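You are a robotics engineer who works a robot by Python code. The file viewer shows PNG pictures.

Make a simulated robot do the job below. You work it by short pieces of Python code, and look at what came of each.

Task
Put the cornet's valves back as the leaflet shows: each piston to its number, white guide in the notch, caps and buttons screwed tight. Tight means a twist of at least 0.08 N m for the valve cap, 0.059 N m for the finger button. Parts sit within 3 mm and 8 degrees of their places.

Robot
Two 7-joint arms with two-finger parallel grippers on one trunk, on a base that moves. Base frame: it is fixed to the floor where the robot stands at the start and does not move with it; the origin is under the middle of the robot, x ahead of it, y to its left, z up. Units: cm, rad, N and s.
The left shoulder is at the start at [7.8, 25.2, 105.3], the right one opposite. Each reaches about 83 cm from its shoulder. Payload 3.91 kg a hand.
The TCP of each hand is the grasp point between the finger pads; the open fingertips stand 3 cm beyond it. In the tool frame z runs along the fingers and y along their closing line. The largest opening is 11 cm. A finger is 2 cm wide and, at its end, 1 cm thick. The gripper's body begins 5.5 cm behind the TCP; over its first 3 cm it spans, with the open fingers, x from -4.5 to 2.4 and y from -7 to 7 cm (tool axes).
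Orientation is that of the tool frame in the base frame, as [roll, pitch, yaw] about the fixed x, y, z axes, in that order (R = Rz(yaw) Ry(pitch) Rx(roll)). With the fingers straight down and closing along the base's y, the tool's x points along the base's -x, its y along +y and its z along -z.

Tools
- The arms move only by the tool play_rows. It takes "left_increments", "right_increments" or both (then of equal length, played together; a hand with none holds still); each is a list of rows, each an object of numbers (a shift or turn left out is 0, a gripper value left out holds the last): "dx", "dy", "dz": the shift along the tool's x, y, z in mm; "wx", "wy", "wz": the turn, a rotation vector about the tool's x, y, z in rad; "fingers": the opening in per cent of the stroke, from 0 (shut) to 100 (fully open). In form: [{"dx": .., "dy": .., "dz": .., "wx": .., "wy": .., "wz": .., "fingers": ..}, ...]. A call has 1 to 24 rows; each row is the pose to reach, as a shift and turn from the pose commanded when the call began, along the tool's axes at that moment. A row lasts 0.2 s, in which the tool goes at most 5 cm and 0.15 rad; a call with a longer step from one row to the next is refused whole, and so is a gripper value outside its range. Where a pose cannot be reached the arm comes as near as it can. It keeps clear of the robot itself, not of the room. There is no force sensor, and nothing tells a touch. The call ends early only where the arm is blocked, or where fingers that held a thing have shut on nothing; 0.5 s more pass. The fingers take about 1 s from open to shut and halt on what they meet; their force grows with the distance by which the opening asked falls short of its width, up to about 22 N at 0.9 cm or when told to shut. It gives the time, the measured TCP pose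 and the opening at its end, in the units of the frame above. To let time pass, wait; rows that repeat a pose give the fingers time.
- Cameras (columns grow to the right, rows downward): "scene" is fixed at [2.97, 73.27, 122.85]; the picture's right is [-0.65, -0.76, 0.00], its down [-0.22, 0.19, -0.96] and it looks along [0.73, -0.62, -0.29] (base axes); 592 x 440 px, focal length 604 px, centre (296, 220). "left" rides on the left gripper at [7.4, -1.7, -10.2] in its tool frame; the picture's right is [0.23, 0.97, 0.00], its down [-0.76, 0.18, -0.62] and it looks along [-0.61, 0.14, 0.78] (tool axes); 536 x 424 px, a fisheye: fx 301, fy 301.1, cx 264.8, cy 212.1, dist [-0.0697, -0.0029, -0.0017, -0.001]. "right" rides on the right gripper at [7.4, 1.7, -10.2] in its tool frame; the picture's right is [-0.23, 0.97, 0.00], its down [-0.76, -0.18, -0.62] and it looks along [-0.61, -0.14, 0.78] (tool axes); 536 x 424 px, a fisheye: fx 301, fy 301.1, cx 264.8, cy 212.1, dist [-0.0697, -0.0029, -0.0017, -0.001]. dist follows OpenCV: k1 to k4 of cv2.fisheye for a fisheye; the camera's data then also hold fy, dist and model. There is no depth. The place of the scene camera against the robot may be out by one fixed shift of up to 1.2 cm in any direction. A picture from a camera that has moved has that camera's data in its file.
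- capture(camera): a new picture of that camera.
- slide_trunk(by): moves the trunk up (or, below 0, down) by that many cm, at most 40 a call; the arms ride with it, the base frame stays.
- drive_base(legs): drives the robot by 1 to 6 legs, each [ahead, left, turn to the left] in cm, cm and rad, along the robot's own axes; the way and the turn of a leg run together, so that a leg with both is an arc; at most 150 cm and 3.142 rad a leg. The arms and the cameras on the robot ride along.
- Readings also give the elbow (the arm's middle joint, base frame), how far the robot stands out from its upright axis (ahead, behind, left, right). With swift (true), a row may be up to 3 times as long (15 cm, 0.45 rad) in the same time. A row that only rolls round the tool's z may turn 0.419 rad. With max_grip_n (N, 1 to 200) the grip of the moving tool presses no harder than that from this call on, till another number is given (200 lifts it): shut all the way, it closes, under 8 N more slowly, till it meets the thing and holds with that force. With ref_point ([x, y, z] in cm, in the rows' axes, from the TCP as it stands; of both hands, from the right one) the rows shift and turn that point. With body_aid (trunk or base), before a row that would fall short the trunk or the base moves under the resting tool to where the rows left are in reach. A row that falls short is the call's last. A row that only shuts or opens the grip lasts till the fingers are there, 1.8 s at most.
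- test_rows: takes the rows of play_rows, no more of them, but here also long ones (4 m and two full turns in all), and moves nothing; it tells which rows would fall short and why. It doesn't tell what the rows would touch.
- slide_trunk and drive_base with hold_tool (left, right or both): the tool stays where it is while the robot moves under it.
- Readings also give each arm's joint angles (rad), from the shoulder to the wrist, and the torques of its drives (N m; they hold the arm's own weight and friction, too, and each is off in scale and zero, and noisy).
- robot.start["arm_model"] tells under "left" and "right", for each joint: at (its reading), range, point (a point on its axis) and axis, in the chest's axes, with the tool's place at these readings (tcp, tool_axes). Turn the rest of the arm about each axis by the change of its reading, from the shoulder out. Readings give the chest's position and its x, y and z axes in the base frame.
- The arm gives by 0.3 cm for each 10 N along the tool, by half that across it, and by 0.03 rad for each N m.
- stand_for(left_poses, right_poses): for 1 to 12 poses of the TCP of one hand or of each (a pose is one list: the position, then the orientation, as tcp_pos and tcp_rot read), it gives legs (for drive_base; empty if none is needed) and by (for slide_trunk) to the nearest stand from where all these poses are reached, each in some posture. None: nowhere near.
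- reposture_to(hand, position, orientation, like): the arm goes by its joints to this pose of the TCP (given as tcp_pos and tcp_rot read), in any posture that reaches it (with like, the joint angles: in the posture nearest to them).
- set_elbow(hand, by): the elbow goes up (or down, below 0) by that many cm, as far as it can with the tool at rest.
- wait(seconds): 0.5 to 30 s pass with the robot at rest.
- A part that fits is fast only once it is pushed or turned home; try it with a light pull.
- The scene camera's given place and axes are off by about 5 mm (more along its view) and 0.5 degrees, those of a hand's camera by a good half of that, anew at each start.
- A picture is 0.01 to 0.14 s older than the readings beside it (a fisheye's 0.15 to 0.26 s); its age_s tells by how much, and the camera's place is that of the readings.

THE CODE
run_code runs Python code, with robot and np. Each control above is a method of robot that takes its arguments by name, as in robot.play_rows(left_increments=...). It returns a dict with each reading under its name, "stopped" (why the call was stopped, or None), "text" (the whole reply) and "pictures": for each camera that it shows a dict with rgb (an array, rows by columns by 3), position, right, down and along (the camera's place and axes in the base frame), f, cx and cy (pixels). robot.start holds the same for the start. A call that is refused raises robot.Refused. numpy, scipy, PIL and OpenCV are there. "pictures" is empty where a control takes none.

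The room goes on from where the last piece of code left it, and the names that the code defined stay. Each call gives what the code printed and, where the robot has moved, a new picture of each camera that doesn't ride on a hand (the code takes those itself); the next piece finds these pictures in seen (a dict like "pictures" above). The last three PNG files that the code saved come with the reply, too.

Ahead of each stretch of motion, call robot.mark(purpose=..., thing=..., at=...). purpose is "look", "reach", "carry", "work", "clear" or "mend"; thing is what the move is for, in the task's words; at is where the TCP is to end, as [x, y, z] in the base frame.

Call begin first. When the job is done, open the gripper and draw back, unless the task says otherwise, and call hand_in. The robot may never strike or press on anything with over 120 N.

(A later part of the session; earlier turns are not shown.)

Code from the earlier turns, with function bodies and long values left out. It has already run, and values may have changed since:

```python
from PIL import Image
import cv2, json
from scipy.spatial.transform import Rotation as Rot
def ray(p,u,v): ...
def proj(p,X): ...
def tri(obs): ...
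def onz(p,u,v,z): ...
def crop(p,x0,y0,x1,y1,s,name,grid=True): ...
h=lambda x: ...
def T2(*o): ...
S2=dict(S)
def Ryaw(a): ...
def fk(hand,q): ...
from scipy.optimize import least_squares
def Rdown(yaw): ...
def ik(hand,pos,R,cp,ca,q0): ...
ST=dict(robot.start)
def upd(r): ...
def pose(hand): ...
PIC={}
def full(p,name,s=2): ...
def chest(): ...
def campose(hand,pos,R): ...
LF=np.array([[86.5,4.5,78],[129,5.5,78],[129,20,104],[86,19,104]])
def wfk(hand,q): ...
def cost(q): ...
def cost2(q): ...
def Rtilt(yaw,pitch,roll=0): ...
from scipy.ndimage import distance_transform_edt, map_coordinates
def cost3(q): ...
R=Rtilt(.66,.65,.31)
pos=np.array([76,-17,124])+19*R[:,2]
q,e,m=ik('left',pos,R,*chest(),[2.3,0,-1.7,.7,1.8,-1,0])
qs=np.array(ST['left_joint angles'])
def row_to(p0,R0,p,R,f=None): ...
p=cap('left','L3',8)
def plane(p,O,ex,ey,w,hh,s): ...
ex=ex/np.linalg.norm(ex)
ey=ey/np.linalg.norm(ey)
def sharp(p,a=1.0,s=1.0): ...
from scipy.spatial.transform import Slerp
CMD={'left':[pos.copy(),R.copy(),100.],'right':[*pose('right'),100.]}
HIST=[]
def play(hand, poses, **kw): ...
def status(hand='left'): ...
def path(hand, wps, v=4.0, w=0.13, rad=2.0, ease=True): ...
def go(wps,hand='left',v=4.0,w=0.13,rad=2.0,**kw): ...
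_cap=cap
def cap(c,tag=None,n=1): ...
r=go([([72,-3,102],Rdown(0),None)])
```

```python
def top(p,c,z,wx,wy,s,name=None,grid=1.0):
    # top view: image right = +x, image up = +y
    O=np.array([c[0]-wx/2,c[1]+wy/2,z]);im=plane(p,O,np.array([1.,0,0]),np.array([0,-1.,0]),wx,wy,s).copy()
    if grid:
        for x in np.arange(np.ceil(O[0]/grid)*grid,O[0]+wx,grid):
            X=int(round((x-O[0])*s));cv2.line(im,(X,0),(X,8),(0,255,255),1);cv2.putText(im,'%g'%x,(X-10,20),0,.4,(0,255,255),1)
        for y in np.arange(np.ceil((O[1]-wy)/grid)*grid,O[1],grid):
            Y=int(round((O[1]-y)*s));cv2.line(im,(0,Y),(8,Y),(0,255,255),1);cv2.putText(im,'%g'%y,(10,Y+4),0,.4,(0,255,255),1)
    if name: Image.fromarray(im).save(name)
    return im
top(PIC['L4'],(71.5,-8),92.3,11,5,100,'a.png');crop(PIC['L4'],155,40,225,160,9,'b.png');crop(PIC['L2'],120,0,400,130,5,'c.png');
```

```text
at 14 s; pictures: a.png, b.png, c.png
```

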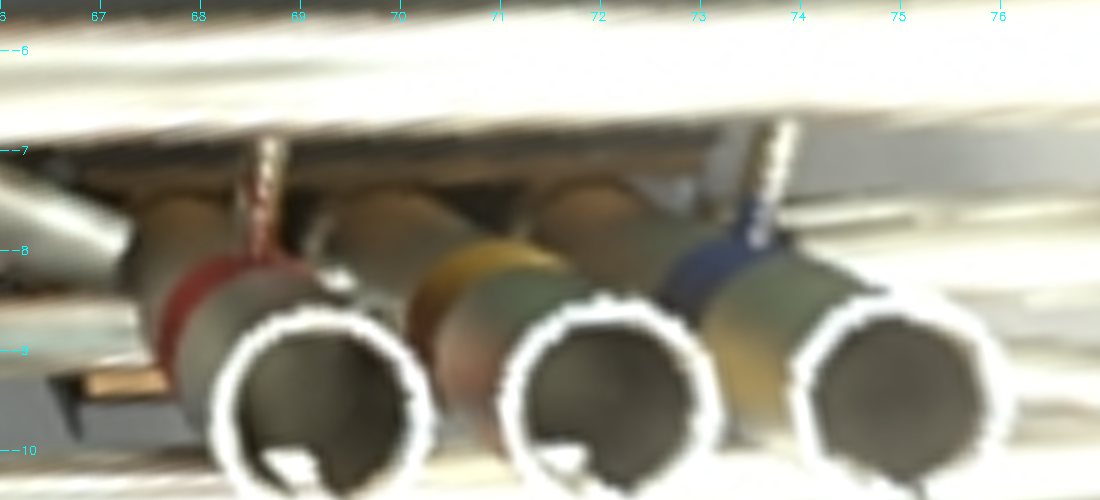

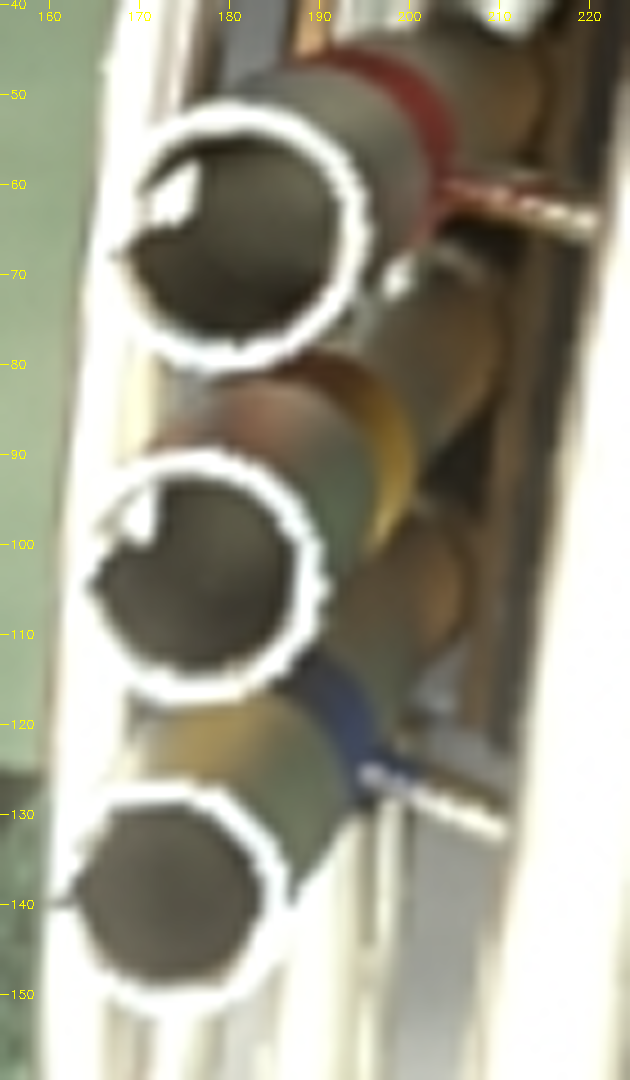

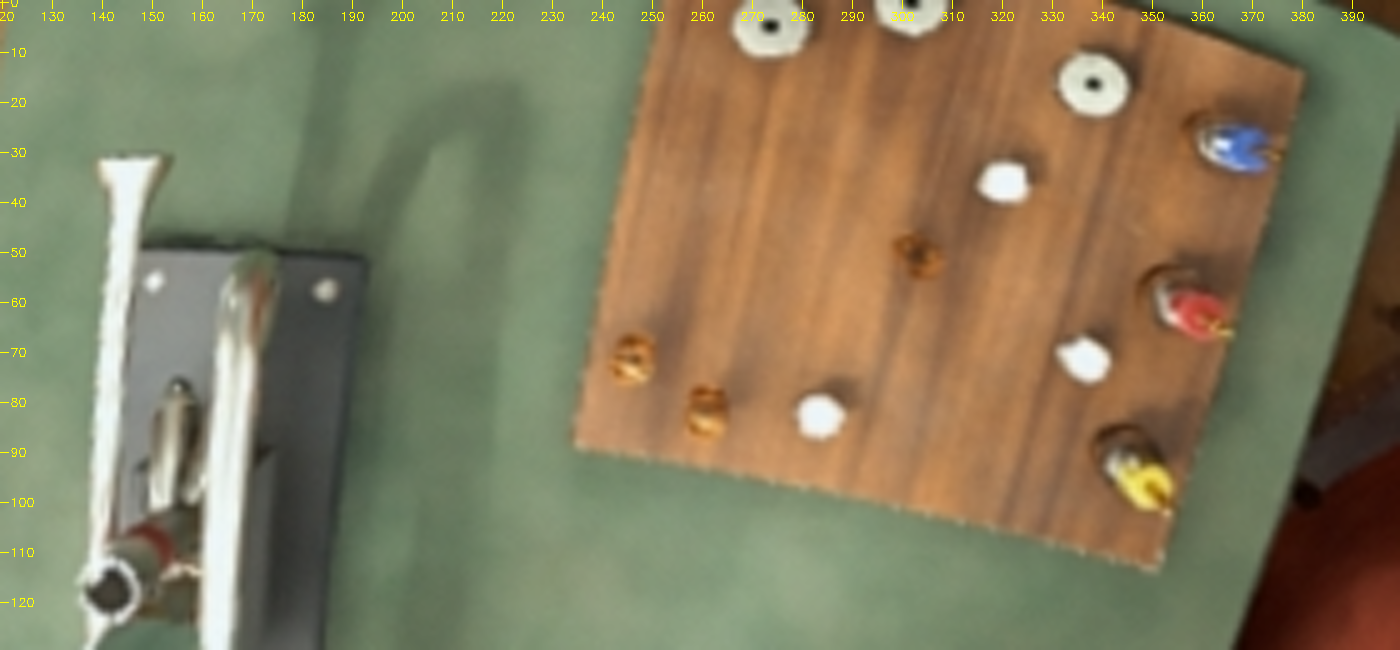

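```python
from scipy.ndimage import gaussian_filter1d
def samp(p,X,ch=None):
    uv=proj(p,X);im=p['rgb'].astype(float)
    g=im.min(2) if ch is None else ch(im)
    out=map_coordinates(g,[uv[...,1],uv[...,0]],order=3,mode='nearest')
    ok=(uv[...,0]>0)&(uv[...,1]>0)&(uv[...,0]<g.shape[1]-1)&(uv[...,1]<g.shape[0]-1)
    return out,ok
def fit_circle(p,c,r,pol=-1,span=.4,angs=None,ch=None,fixr=False,it=3,ridge=False):
    c=np.array(c,float);A=np.radians(np.arange(0,360,6)) if angs is None else np.radians(angs)
    for k in range(it):
        sp=span if k==0 else span*0.7
        rs=r+np.linspace(-sp,sp,61);D=np.c_[np.cos(A),np.sin(A),0*A]
        v,ok=samp(p,c+rs[None,:,None]*D[:,None,:],ch)
        g=gaussian_filter1d(v,4,axis=1,mode='nearest') if ridge else pol*gaussian_filter1d(v,2,axis=1,order=1,mode='nearest')
        j=g.argmax(1);good=ok.all(1)&(j>0)&(j<60)&(g.max(1)>0.3*np.median(g.max(1)))
        E=(c+rs[j][:,None]*D)[good][:,:2]
        if len(E)<6: return None
        s=least_squares(lambda x:np.hypot(*(E-x[:2]).T)-(r if fixr else x[2]),[c[0],c[1],r],loss='cauchy',f_scale=.03)
        c[:2]=s.x[:2]
        if not fixr: r=s.x[2]
    return c,r,np.median(np.abs(s.fun)),len(E)
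seed={'capA':('L0',176.8,48.5,80.2,1.35),'capB':('L0',138.4,40,80.2,1.35),'capC':('L0',114,52,80.2,1.35),'btnA':('L0',161,75.3,80.1,.85),'btnB':('L0',183.7,111,80.1,.85),'btnC':('L2',283.6,82.6,80.1,.85)}
OBS={};PT={}
for n,(t,u,v,z,r0) in seed.items():
    c0=onz(PIC[t],u,v,z);PT[n]=c0
    for t2 in ['L0','L1','L2','L3','L4','R0','R1','R2']:
        p=PIC[t2];uv=proj(p,c0)
        if not(3<uv[0]<533 and 3<uv[1]<300): continue
        f=fit_circle(p,c0,r0,span=.7,it=4)
        if f: print(n,t2,f[0].round(2),round(f[1],2),round(f[2],3),f[3],proj(p,f[0]).round(1))
        if f and f[2]<.04 and f[3]>45 and abs(f[1]-r0)<.2: OBS[(n,t2)]=proj(p,f[0])
for n,c0 in dict(c1=[69.2,-9.65,92.3],c2=[72.1,-9.55,92.3],c3=[75,-9.45,92.3]).items():
    f=fit_circle(PIC['L4'],c0,1.0,ridge=True,span=.3,angs=np.arange(-30,210,5));print(n,f,fit_circle(PIC['L4'],c0,.88,pol=1,span=.2,angs=np.arange(-50,220,5)))
    OBS[(n,'L4')]=proj(PIC['L4'],f[0]);PT[n]=f[0]
crop(PIC['L1'],10,0,250,200,5,'a.png');crop(PIC['S0'],355,200,410,250,16,'b.png');crop(PIC['R1'],250,80,510,280,4,'c.png');
```

```text
capA L0 [45.93 19.45 80.2 ] 1.28 0.017 60 [177.1  48.8]
capA L1 [46.31 19.31 80.2 ] 1.29 0.03 60 [188.7  44.7]
capA L2 [46.04 19.21 80.2 ] 1.28 0.015 60 [338.3  16.5]
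capA R0 [46.31 19.43 80.2 ] 1.35 0.016 60 [449.  112.6]
capA R1 [46.48 19.06 80.2 ] 1.34 0.016 60 [428.3  98.8]
capA R2 [46.22 18.96 80.2 ] 1.39 0.027 60 [507.5  51. ]
capB L0 [44.82 12.38 80.2 ] 1.28 0.017 60 [138.7  40.3]
capB L1 [45.18 12.16 80.2 ] 1.3 0.017 60 [154.5  36.6]
capB R0 [45.18 12.23 80.2 ] 1.36 0.017 60 [414.8 109.2]
capB R1 [45.36 11.92 80.2 ] 1.34 0.016 60 [396.4  95.7]
capB R2 [45.09 11.82 80.2 ] 1.39 0.03 60 [488.2  42.5]
capC L0 [47.11  7.86 80.2 ] 1.29 0.02 60 [114.4  52.3]
capC L1 [47.49  7.6  80.2 ] 1.29 0.016 60 [132.   46.7]
capC L2 [47.2   7.51 80.2 ] 1.29 0.016 42 [273.6   4.8]
capC R0 [47.55  7.63 80.2 ] 1.34 0.027 60 [390.7 125.1]
capC R1 [47.68  7.34 80.2 ] 1.35 0.015 60 [375.  109.7]
capC R2 [47.43  7.27 80.2 ] 1.38 0.018 60 [475.3  50.5]
btnA L0 [50.96 17.33 80.1 ] 0.84 0.018 60 [160.9  75.7]
btnA L1 [51.37 17.16 80.1 ] 0.85 0.026 60 [173.9  68. ]
btnA L2 [51.09 17.1  80.1 ] 0.83 0.049 60 [320.4  36.2]
btnA R0 [51.49 17.47 80.1 ] 0.92 0.024 60 [439.1 139.8]
btnA R1 [51.63 17.05 80.1 ] 0.93 0.015 60 [420.1 123.3]
btnA R2 [51.34 17.17 80.1 ] 0.98 0.048 60 [504.1  70.5]
btnB L0 [56.92 22.23 80.1 ] 0.86 0.03 60 [184.  111.4]
btnB L1 [57.37 22.09 80.1 ] 0.88 0.019 60 [193.6  99.5]
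btnB L2 [57.04 22.07 80.1 ] 0.85 0.016 60 [337.1  71.6]
btnB L3 [57.27 21.96 80.1 ] 0.82 0.031 53 [530.1 156. ]
btnB L4 [57.01 22.27 80.1 ] 0.86 0.017 60 [481.2  49.8]
btnB R0 [57.57 22.43 80.1 ] 0.93 0.038 60 [457.  165.5]
btnB R1 [57.64 22.02 80.1 ] 0.92 0.042 60 [439.  147.2]
btnB R2 [57.33 22.15 80.1 ] 0.95 0.043 60 [515.8  95.1]
btnC L0 [61.8  13.01 80.1 ] 0.69 0.058 55 [134.1 129.8]
btnC L1 [62.4  12.97 80.1 ] 0.86 0.017 60 [148.8 116.4]
btnC L2 [62.09 12.91 80.1 ] 0.85 0.019 60 [283.5  82.8]
btnC L3 [62.28 12.84 80.1 ] 0.8 0.017 60 [519.5 117.3]
btnC L4 [62.11 13.06 80.1 ] 0.87 0.018 60 [420.6  48.9]
btnC R0 [62.32 12.36 80.1 ] 1.04 0.074 56 [412.8 193.6]
btnC R1 [62.1  12.24 80.1 ] 0.77 0.052 57 [399.6 171.3]
btnC R2 [62.41 13.01 80.1 ] 0.96 0.034 60 [492.7 114.4]
c1 (array([69.21660699, -9.68703605, 92.3       ]), np.float64(1.0122591885043386), np.float64(0.0066588626518374605), 48) (array([69.21411977, -9.65749561, 92.3       ]), np.float64(0.8877045911605232), np.float64(0.011605961198991377), 54)
c2 (array([72.10169448, -9.5987459 , 92.3       ]), np.float64(1.005410849418874), np.float64(0.006962557456429264), 48) (array([72.08250914, -9.56337598, 92.3       ]), np.float64(0.8659321222340074), np.float64(0.009865421833013477), 54)
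c3 (array([75.01539997, -9.51941783, 92.3       ]), np.float64(1.014834769572378), np.float64(0.013551803699170195), 47) (array([74.98031719, -9.53785139, 92.3       ]), np.float64(0.8780036037189501), np.float64(0.013470585489215814), 54)
at 14 s; pictures: a.png, b.png, c.png
```

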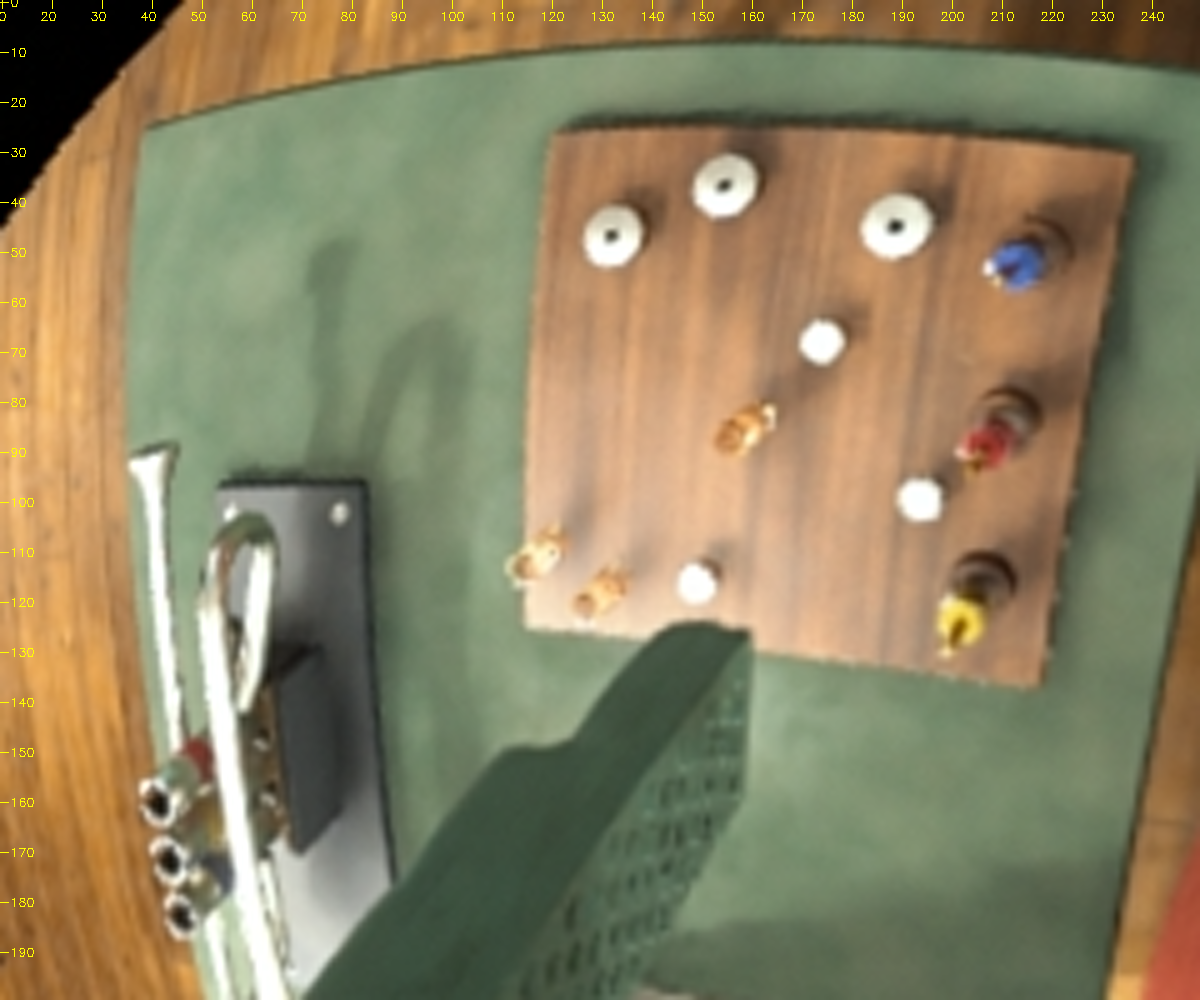

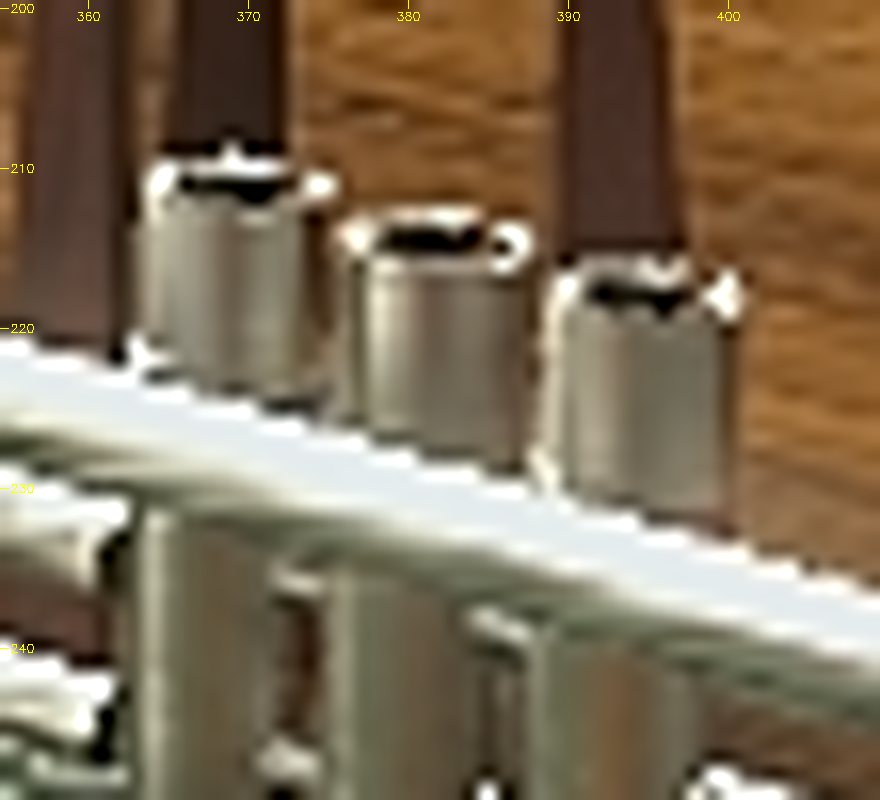

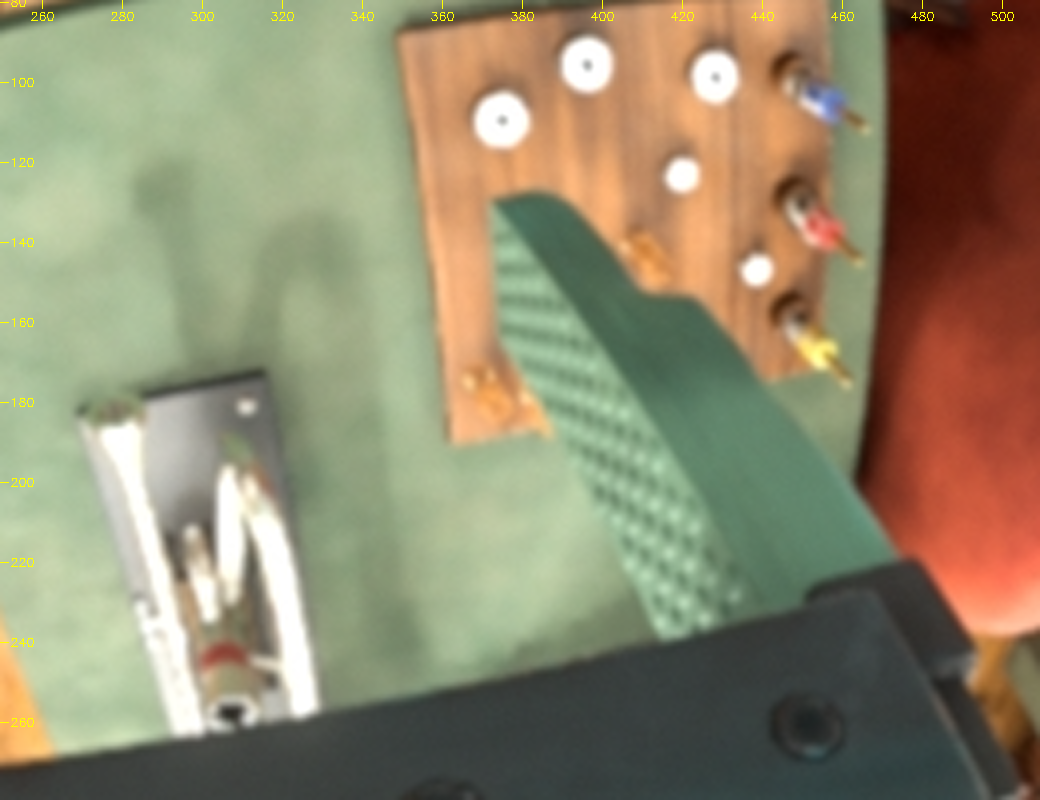

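```python
man={'L1':dict(c1=(41.5,159.9),c2=(43.5,171.9),c3=(45.5,182.7),sc1=(77.3,102.1),b1=(120.1,25.5),b2=(236.3,30.5),b3=(217.9,137.1),b4=(114.3,125.1)),
'L0':dict(c1=(22,179.25),c2=(25,191.5),c3=(28.5,203),sc1=(59.1,114.6),b1=(101.7,29),b2=(231.8,31.5),b3=(212.3,153.3),b4=(98.7,139.2)),
'L2':dict(c1=(141.7,117.7),sc1=(184.5,57.3),sc2=(150.3,55.7),b2=(380.3,13.9),b3=(351.3,113.7),b4=(234.1,88.7)),
'R1':dict(c1=(307.5,258),sc1=(311,181),b1=(349,88),b4=(362,190.7)),
'L4':dict(b4=(341.3,44.5),b3=(486,110)),
'S0':dict(c3=(368.9,211.1),c2=(381.4,214.5),c1=(394.5,218),capC=(432.5,351),capB=(426,368.5),capA=(384.25,383.5),sc1=(417,301.5),sc2=(440.75,289.75),b1=(475.3,361.8),b2=(365.3,432),b3=(242.5,358.8),btnA=(366.5,362.75),btnC=(331.6,326.25))}
SIG={}
for t,d in man.items():
    for n,uv in d.items(): OBS[(n,t)]=np.array(uv);SIG[(n,t)]=.5
for n in ['sc1','sc2','b1','b2','b3','b4']:
    PT[n]=tri([(PIC[t] if t!='S0' else S2,*uv) for (m,t),uv in OBS.items() if m==n])[0]
for n,uv in (('c3',(452,6)),('c2',(485.5,12))):
    f=fit_circle(PIC['L3'],onz(PIC['L3'],*uv,92.3),1.0,ridge=True,span=.2);print(f);OBS[(n,'L3')]=proj(PIC['L3'],f[0]);SIG[(n,'L3')]=.5
def nomR(s):
    M=np.array([[s*.2272,-.7617,-.6068],[.9739,s*.1775,s*.1417],[0,-.6232,.782]]);return Rot.from_matrix(M).as_matrix()
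NOM={'left':(np.array([7.4,-1.7,-10.2]),nomR(1)),'right':(np.array([7.4,1.7,-10.2]),nomR(-1))}
HE={k:(v[0].copy(),v[1].copy()) for k,v in NOM.items()}
def setcam(p,pos,M):
    q=dict(p);q.update(position=pos,right=M[:,0],down=M[:,1],along=M[:,2]);return q
def prior(p):
    # best guess of the tool pose from the tcp reading, the camera reading and the command
    M=Rot.from_matrix(np.c_[p['right'],p['down'],p['along']]).as_matrix()
    if p['cam']=='scene': return np.array(p['position']),M
    t,Rc=NOM[p['cam']];R2=M@Rc.T;p2=p['position']-R2@t
    ps=[p['tcp'],p2];Rs=[p['R'],R2]
    if 'cmd' in p and np.linalg.norm(p['cmd'][0]-p['tcp'])<.25: ps.append(p['cmd'][0]);Rs.append(p['cmd'][1])
    return np.mean(ps,0),Rot.from_matrix(Rs).mean().as_matrix()
def cal(p,tp=None):
    if p['cam']=='scene': return setcam(p,*POSE['S0'])
    pos,R=prior(p) if tp is None else tp;t,Rc=HE[p['cam']];q=setcam(p,pos+R@t,R@Rc);q['tp']=(pos,R);return q
POSE={};C={};TOOLOBS=[]
rv=lambda w:Rot.from_rotvec(w).as_matrix()
def BA(verbose=True):
    tags=sorted({t for _,t in OBS});names=sorted({n for n,_ in OBS});pri={t:prior(PIC[t]) for t in tags}
    bytag={t:[(names.index(n),OBS[(n,t)],SIG.get((n,t),.3)) for (n,t2) in OBS if t2==t] for t in tags}
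    def unpack(x):
        he={'left':(NOM['left'][0]+x[:3],rv(x[3:6])@NOM['left'][1]),'right':(NOM['right'][0]+x[6:9],rv(x[9:12])@NOM['right'][1])}
        po={t:(pri[t][0]+x[12+6*i:15+6*i],rv(x[15+6*i:18+6*i])@pri[t][1]) for i,t in enumerate(tags)}
        return he,po,x[12+6*len(tags):].reshape(-1,3)
    def camof(t,he,po):
        p=PIC[t]
        if p['cam']=='scene': return setcam(p,*po[t])
        return setcam(p,po[t][0]+po[t][1]@he[p['cam']][0],po[t][1]@he[p['cam']][1])
    def f(x):
        he,po,X=unpack(x);out=[x[:3]/.25,x[3:6]/.005,x[6:9]/.25,x[9:12]/.005]
        for i,t in enumerate(tags):
            sc=PIC[t]['cam']=='scene';early=t in('L0','L1','R0','R1')
            out+=[x[12+6*i:15+6*i]/(1.2 if sc else .15 if early else .06),x[15+6*i:18+6*i]/(.01 if sc else .0015)]
            o=bytag[t];out.append(((proj(camof(t,he,po),X[[a for a,_,_ in o]])-np.array([b for _,b,_ in o]))/np.array([c for _,_,c in o])[:,None]).ravel())
        g=lambda n:X[names.index(n)]
        for grp in (['c1','c2','c3'],['capA','capB','capC'],['btnA','btnB','btnC'],['b1','b2','b3','b4']):
            z=np.array([g(n)[2] for n in grp]);out.append((z-z.mean())/.005)
        out.append((g('c1')+g('c3')-2*g('c2'))/.01)
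        for Xt,uv,sg in TOOLOBS: out.append((proj(setcam(PIC['L0'],*he['left']),Xt)-uv)/sg)
        return np.concatenate(out)
    x0=np.r_[np.zeros(12+6*len(tags)),np.array([PT[n] for n in names]).ravel()]
    s=least_squares(f,x0,x_scale='jac');s=least_squares(f,s.x,loss='soft_l1',f_scale=2,x_scale='jac')
    he,po,X=unpack(s.x);sd_=np.sqrt(np.diag(np.linalg.pinv(s.jac.T@s.jac)))
    HE.update(he);POSE.update(po)
    for n,x in zip(names,X): PT[n]=x
    for t in tags: C[t]=camof(t,he,po)
    print('he',s.x[:12].round(3),'\nsd',sd_[:12].round(3),'cost',round(2*s.cost),len(s.fun)-len(s.x))
    if verbose:
        for i,t in enumerate(tags): print(t,s.x[12+6*i:18+6*i].round(3),'max res',max(np.abs(proj(C[t],X[a])-b).max() for a,b,_ in bytag[t]).round(2))
        for n,x,sg in zip(names,X,sd_[12+6*len(tags):].reshape(-1,3)): print(n,x.round(2),sg.round(2))
BA()
```

```text
(array([ 75.64009873, -10.27492755,  92.3       ]), np.float64(0.9987297143871265), np.float64(0.018718903688279998), 39)
(array([ 72.7697436 , -10.27249666,  92.3       ]), np.float64(0.9571135662966858), np.float64(0.01350671947267923), 46)
he [-0.272 -0.004 -0.123  0.002 -0.001  0.    -0.114  0.097  0.097 -0.002
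  0.003  0.002] 
sd [0.129 0.146 0.172 0.002 0.002 0.002 0.194 0.192 0.196 0.003 0.003 0.003] cost 29 125
L0 [ 0.077 -0.002  0.111 -0.001 -0.     0.   ] max res 0.32
L1 [-0.134 -0.019  0.004 -0.     0.    -0.   ] max res 0.36
L2 [-0.018  0.022  0.005  0.001  0.001  0.   ] max res 0.38
L3 [-0.014  0.008  0.011  0.     0.     0.001] max res 0.46
L4 [ 0.035 -0.034 -0.028 -0.001 -0.001 -0.001] max res 0.4
R0 [ 0.088 -0.079 -0.063 -0.    -0.    -0.   ] max res 0.13
R1 [-0.025  0.017 -0.037 -0.     0.     0.   ] max res 0.34
R2 [-0.003  0.015  0.01   0.001  0.    -0.   ] max res 0.12
S0 [-0.103 -0.014 -0.093 -0.005  0.004 -0.014] max res 0.61
b1 [43.03  3.4  79.08] [0.15 0.16 0.21]
b2 [42.34 27.24 79.08] [0.14 0.16 0.21]
b3 [65.15 28.   79.08] [0.13 0.15 0.21]
b4 [65.91  4.03 79.08] [0.13 0.14 0.21]
btnA [51.37 17.11 80.37] [0.13 0.15 0.21]
btnB [57.36 22.02 80.37] [0.12 0.15 0.21]
btnC [62.38 12.92 80.37] [0.12 0.14 0.21]
c1 [69.58 -9.83 91.69] [0.11 0.14 0.2 ]
c2 [72.58 -9.76 91.69] [0.11 0.14 0.2 ]
c3 [75.58 -9.68 91.69] [0.1  0.14 0.2 ]
capA [46.36 19.21 80.29] [0.13 0.15 0.21]
capB [45.21 12.08 80.29] [0.13 0.15 0.21]
capC [47.52  7.51 80.29] [0.13 0.15 0.21]
sc1 [60.99 -6.59 79.19] [0.15 0.16 0.24]
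sc2 [ 61.18 -13.76  79.3 ] [0.17 0.2  0.26]
at 14 s; pictures: none, as the robot has not moved
```

```python
crop(PIC['L4'],350,0,536,110,7,'a.png');crop(PIC['L3'],490,65,536,200,8,'b.png');crop(PIC['S0'],335,292,380,362,14,'c.png');
```

```text
at 14 s; pictures: a.png, b.png, c.png
```

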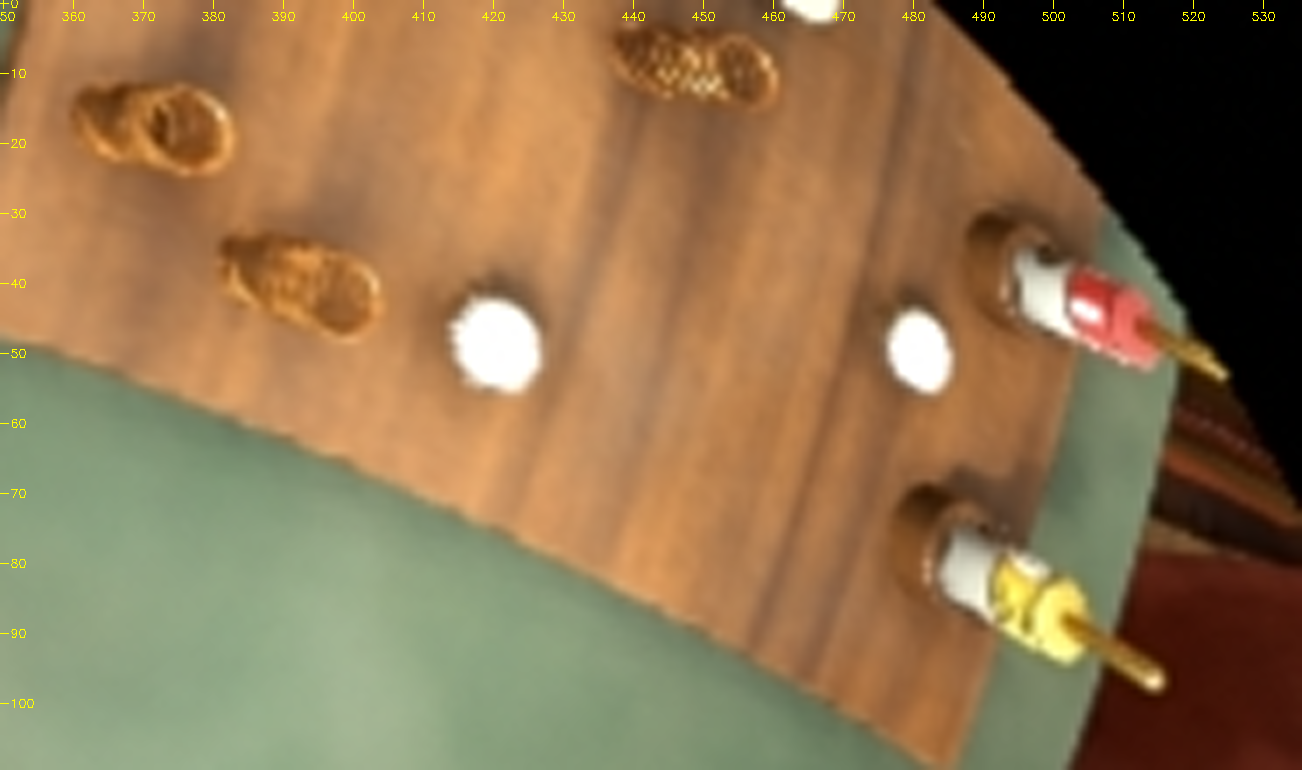

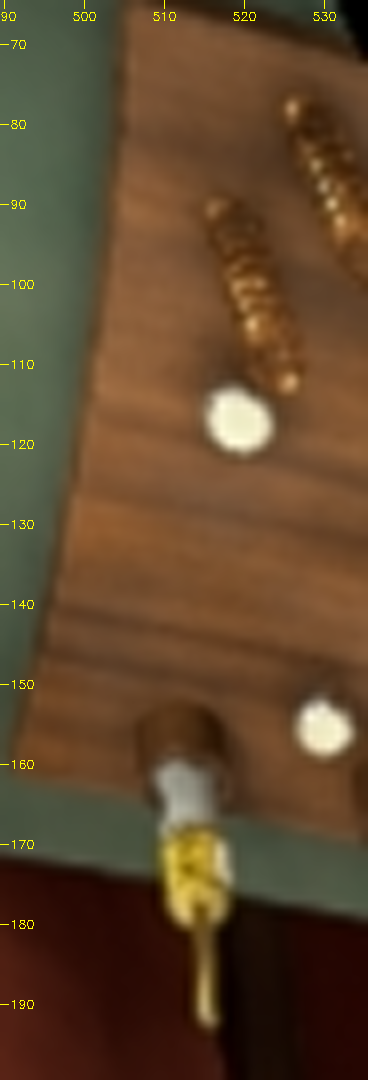

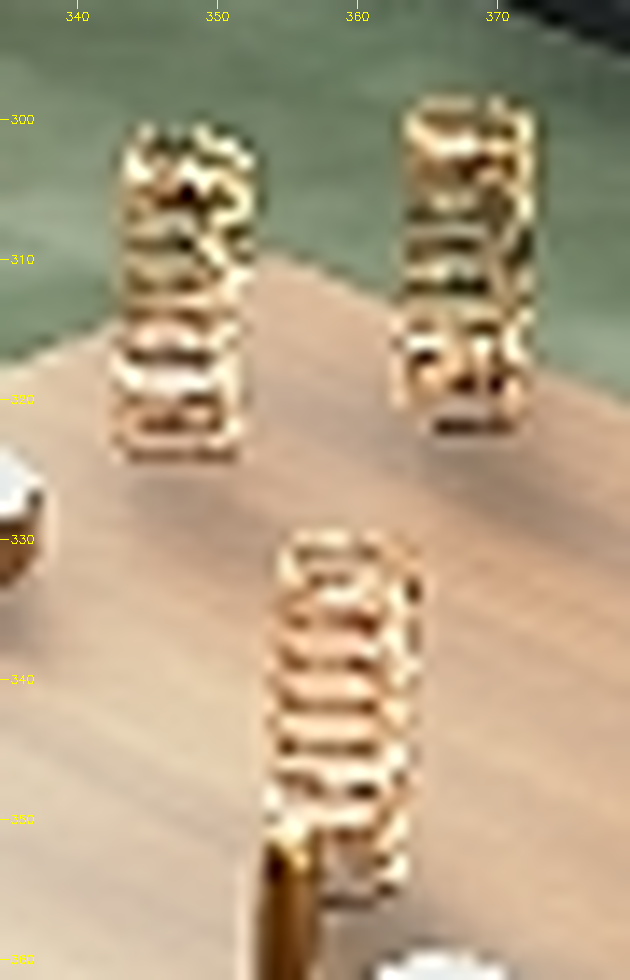

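```python
def TR(**k):
    X,e=tri([(C[t],*uv) for t,uv in k.items()]);print(X.round(2),[x.tolist() for x in e]);return X
sA=TR(L4=(376.3,18.1),S0=(368,300.3),L2=(245.4,72.3))
sB=TR(L4=(398.2,42.3),S0=(347.8,302.3),L2=(260.8,82.8))
sC=TR(L4=(455.8,10),S0=(359.3,331.5),L2=(304.2,51))
for uv in((367.4,320.3),(347.2,322.5),(358.3,354)): print(onz(C['S0'],*uv,79.1).round(2))
print('stem tops')
pY=TR(L4=(514.5,97),S0=(278,313.5),L0=(189.6,148.3),L3=(515.4,191.7))
pR=TR(L4=(523.7,52.8),S0=(314,332),L0=(193.5,107))
pB=TR(S0=(355.2,351.5),L0=(199.8,62),L2=(374.5,30))
print('body tops')
TR(L4=(501.3,88.2),S0=(277.9,332.9),L0=(192.7,139.8));TR(S0=(313.9,352),L0=(197.6,100.4),L4=(511.5,46.3));TR(S0=(354.5,372.8),L0=(203.3,58.2))
print('holder tops')
for uv,pp in(((278,355.5),pY),((313.2,375.5),pR),((353.1,397.5),pB)):
    o,d=ray(C['S0'],*uv);t=(pp[:2]-o[:2])@d[:2]/(d[:2]@d[:2]);print(o+t*d,t,t/604.4)
print(np.linalg.norm(sA-C['S0']['position'])/604.4)
```

```text
[61.48  5.65 82.81] [[-0.2, -0.3], [0.4, 0.1], [0.2, 0.5]]
[62.98  8.74 82.82] [[0.1, -1.1], [0.3, 0.3], [0.1, 1.0]]
[55.08 14.64 82.78] [[0.1, -0.4], [0.2, 0.2], [-0.0, 0.5]]
[61.78  5.33 79.1 ]
[63.36  8.39 79.1 ]
[55.26 14.5  79.1 ]
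stem tops
[60.94 24.88 86.62] [[-0.2, -0.1], [-0.1, 0.5], [-0.2, 0.2], [0.1, 0.4]]
[54.03 24.61 86.46] [[0.1, -0.2], [-0.1, 0.2], [-0.2, 0.2]]
[46.89 24.42 86.57] [[0.3, 0.2], [-0.4, -0.3], [0.3, 0.5]]
body tops
[60.87 24.84 83.74] [[-0.0, -0.1], [0.6, 0.2], [0.3, 0.5]]
[53.88 24.67 83.68] [[0.2, 0.1], [0.1, 0.4], [-0.0, -0.3]]
[46.86 24.41 83.71] [[0.4, 0.0], [0.1, 0.2]]
holder tops
[60.94607697 24.88149383 80.25218613] 86.71736359528457 0.14347677629927957
[54.02474786 24.60538366 80.14002408] 82.4632109630083 0.13643813858869672
[46.94209668 24.46615471 80.2411031 ] 78.29845863353192 0.12954741666699524
0.16212178054198104
at 14 s; pictures: none, as the robot has not moved
```

```python
pc=lambda cm:cm/11*100
go([([61.5,5.63,90.5],Rdown(.5),pc(3.2)),([61.5,5.63,86.8],None,None)])
p=cap('left','L5',3);C['L5']=cal(p);full(p,'a.png');top(C['L5'],sA,82.8,8,8,100,'b.png');crop(p,180,70,330,230,6,'c.png');
```

```text
t 15.6 cmd [61.5   5.63 86.8 ] err [0.02 0.   0.04] [0.006 0.001 0.002] gap 3.18 q [1.812, 0.981, -1.473, 1.81, 1.415, -1.508, 1.333] tau [16.5, 3.85, 7.02, 1.75, -0.13, 0.03, 0.01] chest z 113.94
at 16 s; pictures: scene, a.png, b.png, c.png
```

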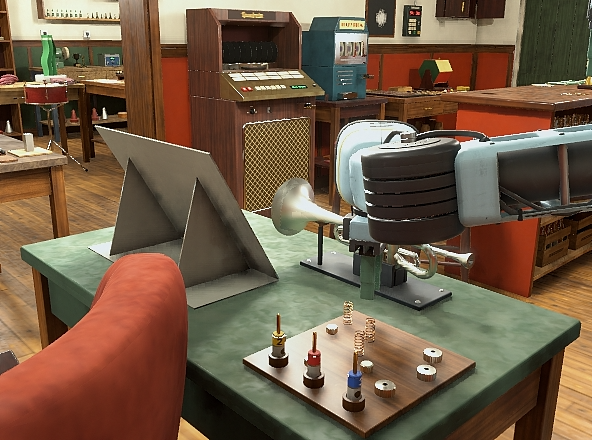

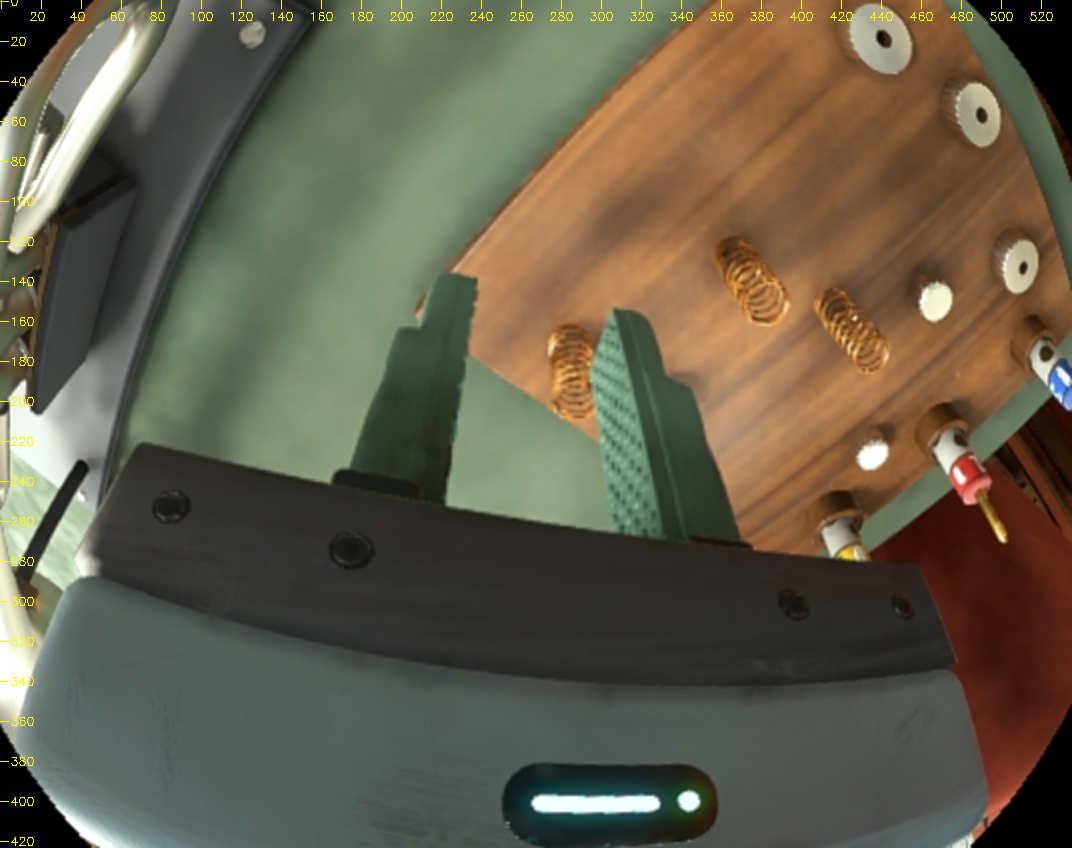

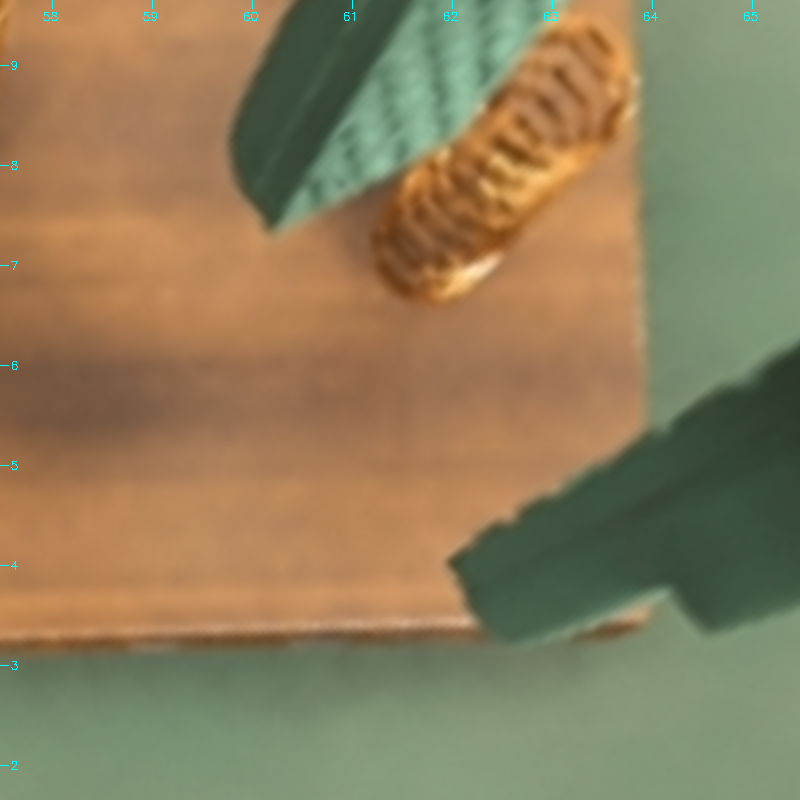

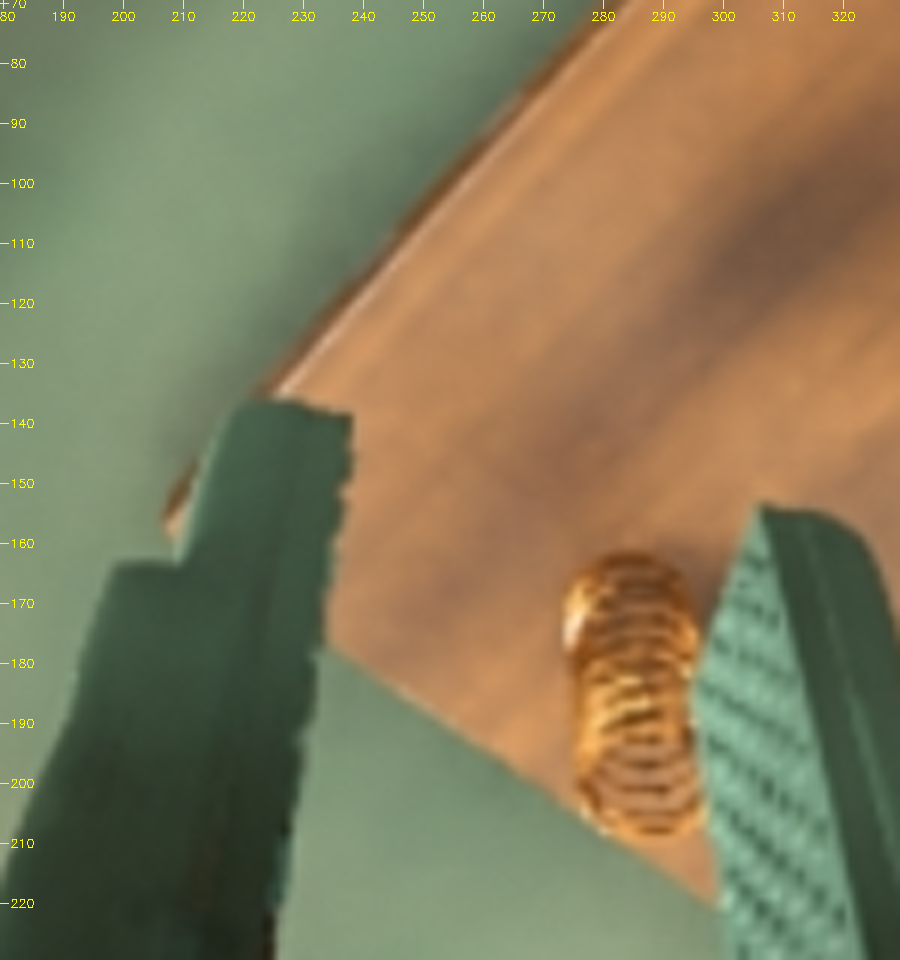

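```python
sv=CMD['left'];CMD['left']=[np.array([72,-3,102.]),Rdown(0),100.]
for p_,R_,f_ in path('left',[([61.5,5.63,90.5],Rdown(.5),pc(3.2)),([61.5,5.63,86.8],None,None)]): print(p_.round(1),round(f_))
CMD['left']=sv
cap('scene','S5',3);C['S5']=cal(PIC['S5'])
RAD={'cap':1.27,'btn':.83}
def addobs(t,names):
    C[t]=cal(PIC[t])
    for n in names:
        if n in('c1','c2','c3'): f=fit_circle(C[t],PT[n],1.04,ridge=True,span=.3)
        else: f=fit_circle(C[t],PT[n],RAD[n[:3]],span=.35)
        print(n,t,None if f is None else ((f[0]-PT[n]).round(2),round(f[1],3),round(f[2],3),f[3]))
        if f and f[2]<.03 and f[3]>35: OBS[(n,t)]=proj(C[t],f[0])
addobs('L5',['capA','capB','capC','btnA','btnB'])
crop(PIC['L5'],340,100,536,290,5,'a.png');crop(PIC['S5'],320,270,400,370,9,'b.png');
a=crop(PIC['L4'],130,110,180,170,10,None);b=crop(PIC['L4'],345,160,395,220,10,None);Image.fromarray(np.hstack([a,b,crop(PIC['L5'],105,0,145,60,10,None)])).save('c.png')
```

```text
[ 70.9  -2.1 100.8] 93
[68.8 -0.4 98.5] 79
[66.7  1.3 96.2] 64
[64.6  3.1 93.9] 50
[62.5  4.8 91.6] 36
[61.5  5.6 88.6] 29
[61.5  5.6 86.8] 29
capA L5 (array([0.11, 0.04, 0.  ]), np.float64(1.277), np.float64(0.01), 60)
capB L5 (array([0.09, 0.09, 0.  ]), np.float64(1.271), np.float64(0.016), 60)
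capC L5 (array([0.06, 0.11, 0.  ]), np.float64(1.272), np.float64(0.009), 52)
btnA L5 (array([0.11, 0.03, 0.  ]), np.float64(0.868), np.float64(0.033), 60)
btnB L5 (array([0.1 , 0.03, 0.  ]), np.float64(0.794), np.float64(0.017), 60)
at 16 s; pictures: a.png, b.png, c.png
```

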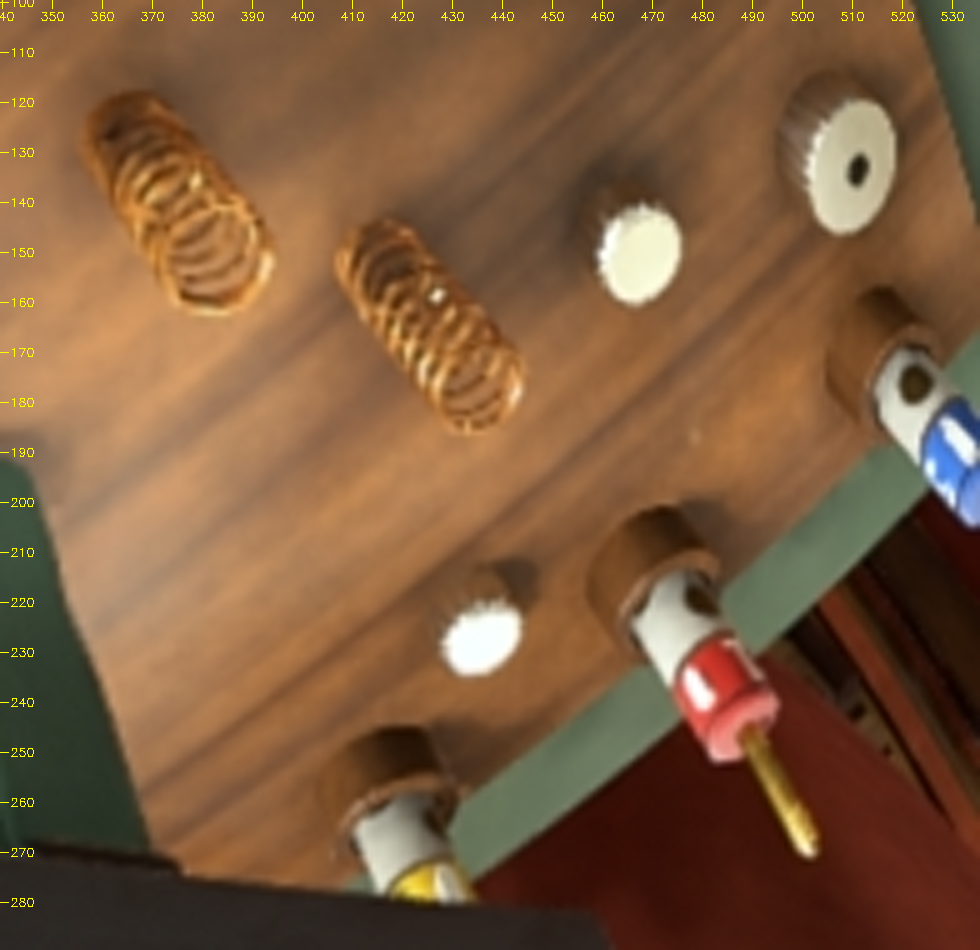

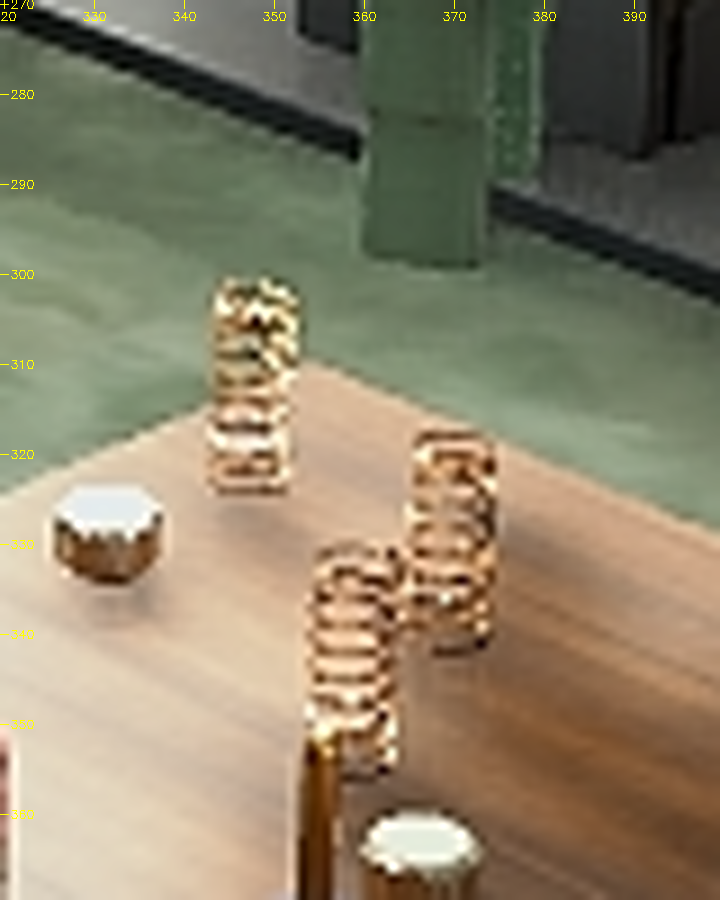

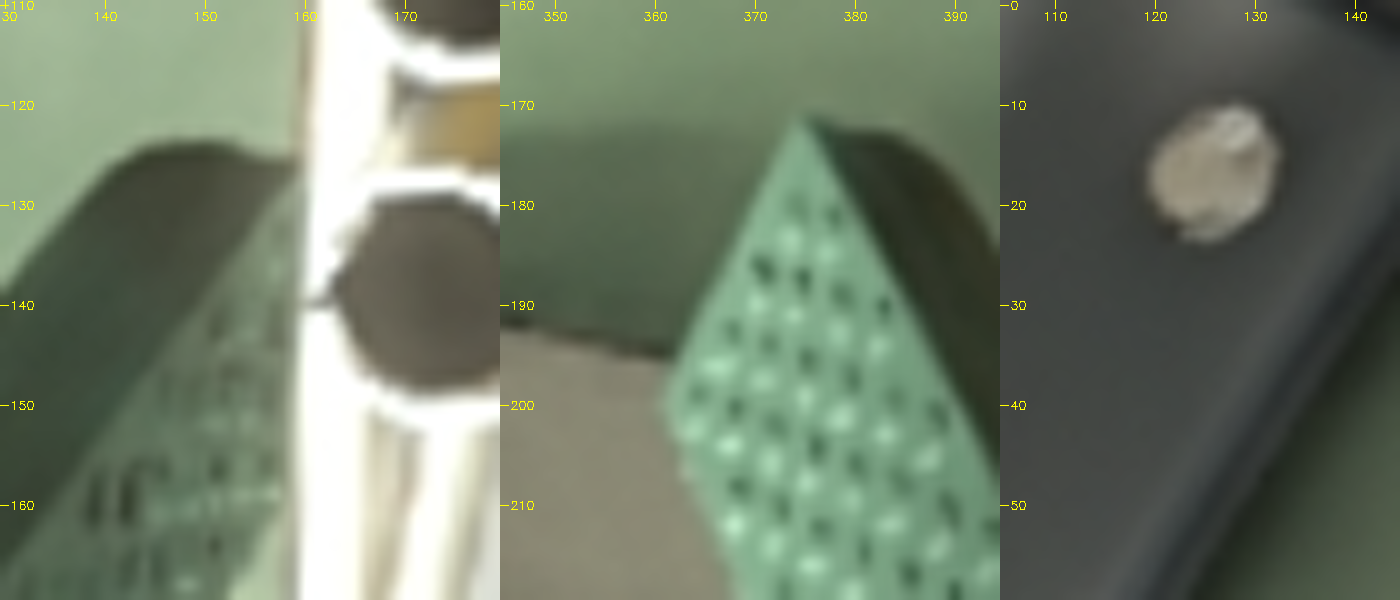

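```python
OBS[('sc1','L5')]=np.array([125.8,16.7]);SIG[('sc1','L5')]=.7
for n,X,d in (('pY',pY,dict(L4=(514.5,97),S0=(278,313.5),L0=(189.6,148.3),L3=(515.4,191.7))),('pR',pR,dict(L4=(523.7,52.8),S0=(314,332),L0=(193.5,107),L5=(501.3,269.5)))):
    PT[n]=X
    for t,uv in d.items(): OBS[(n,t)]=np.array(uv);SIG[(n,t)]=.6
BA(False)
FO=[((1,-5.5,3),(159.8,125.7)),((1,5.5,3),(374.3,170.8)),((-1,5.5,3),(360.7,199.5)),((-1,-5.5,3),(158.6,159)),((1,-1.6,3),(238.2,138.7)),((1,1.6,3),(306.2,153.3)),((-1,1.6,3),(294.8,184.5))]
def toolcam(hand='left'): return setcam(PIC['L0'],*HE[hand])
for X,uv in FO: print(X,onz(toolcam(),*uv,3.0).round(2))
```

```text
he [-0.204  0.014 -0.056  0.001 -0.002  0.    -0.086  0.152  0.166 -0.002
  0.003  0.002] 
sd [0.101 0.126 0.153 0.001 0.002 0.002 0.184 0.186 0.191 0.003 0.003 0.002] cost 36 145
(1, -5.5, 3) [ 1.   -5.57  3.  ]
(1, 5.5, 3) [0.98 5.8  3.  ]
(-1, 5.5, 3) [-1.    5.81  3.  ]
(-1, -5.5, 3) [-0.93 -5.52  3.  ]
(1, -1.6, 3) [ 0.99 -1.58  3.  ]
(1, 1.6, 3) [0.98 1.86 3.  ]
(-1, 1.6, 3) [-0.95  1.83  3.  ]
at 16 s; pictures: none, as the robot has not moved
```

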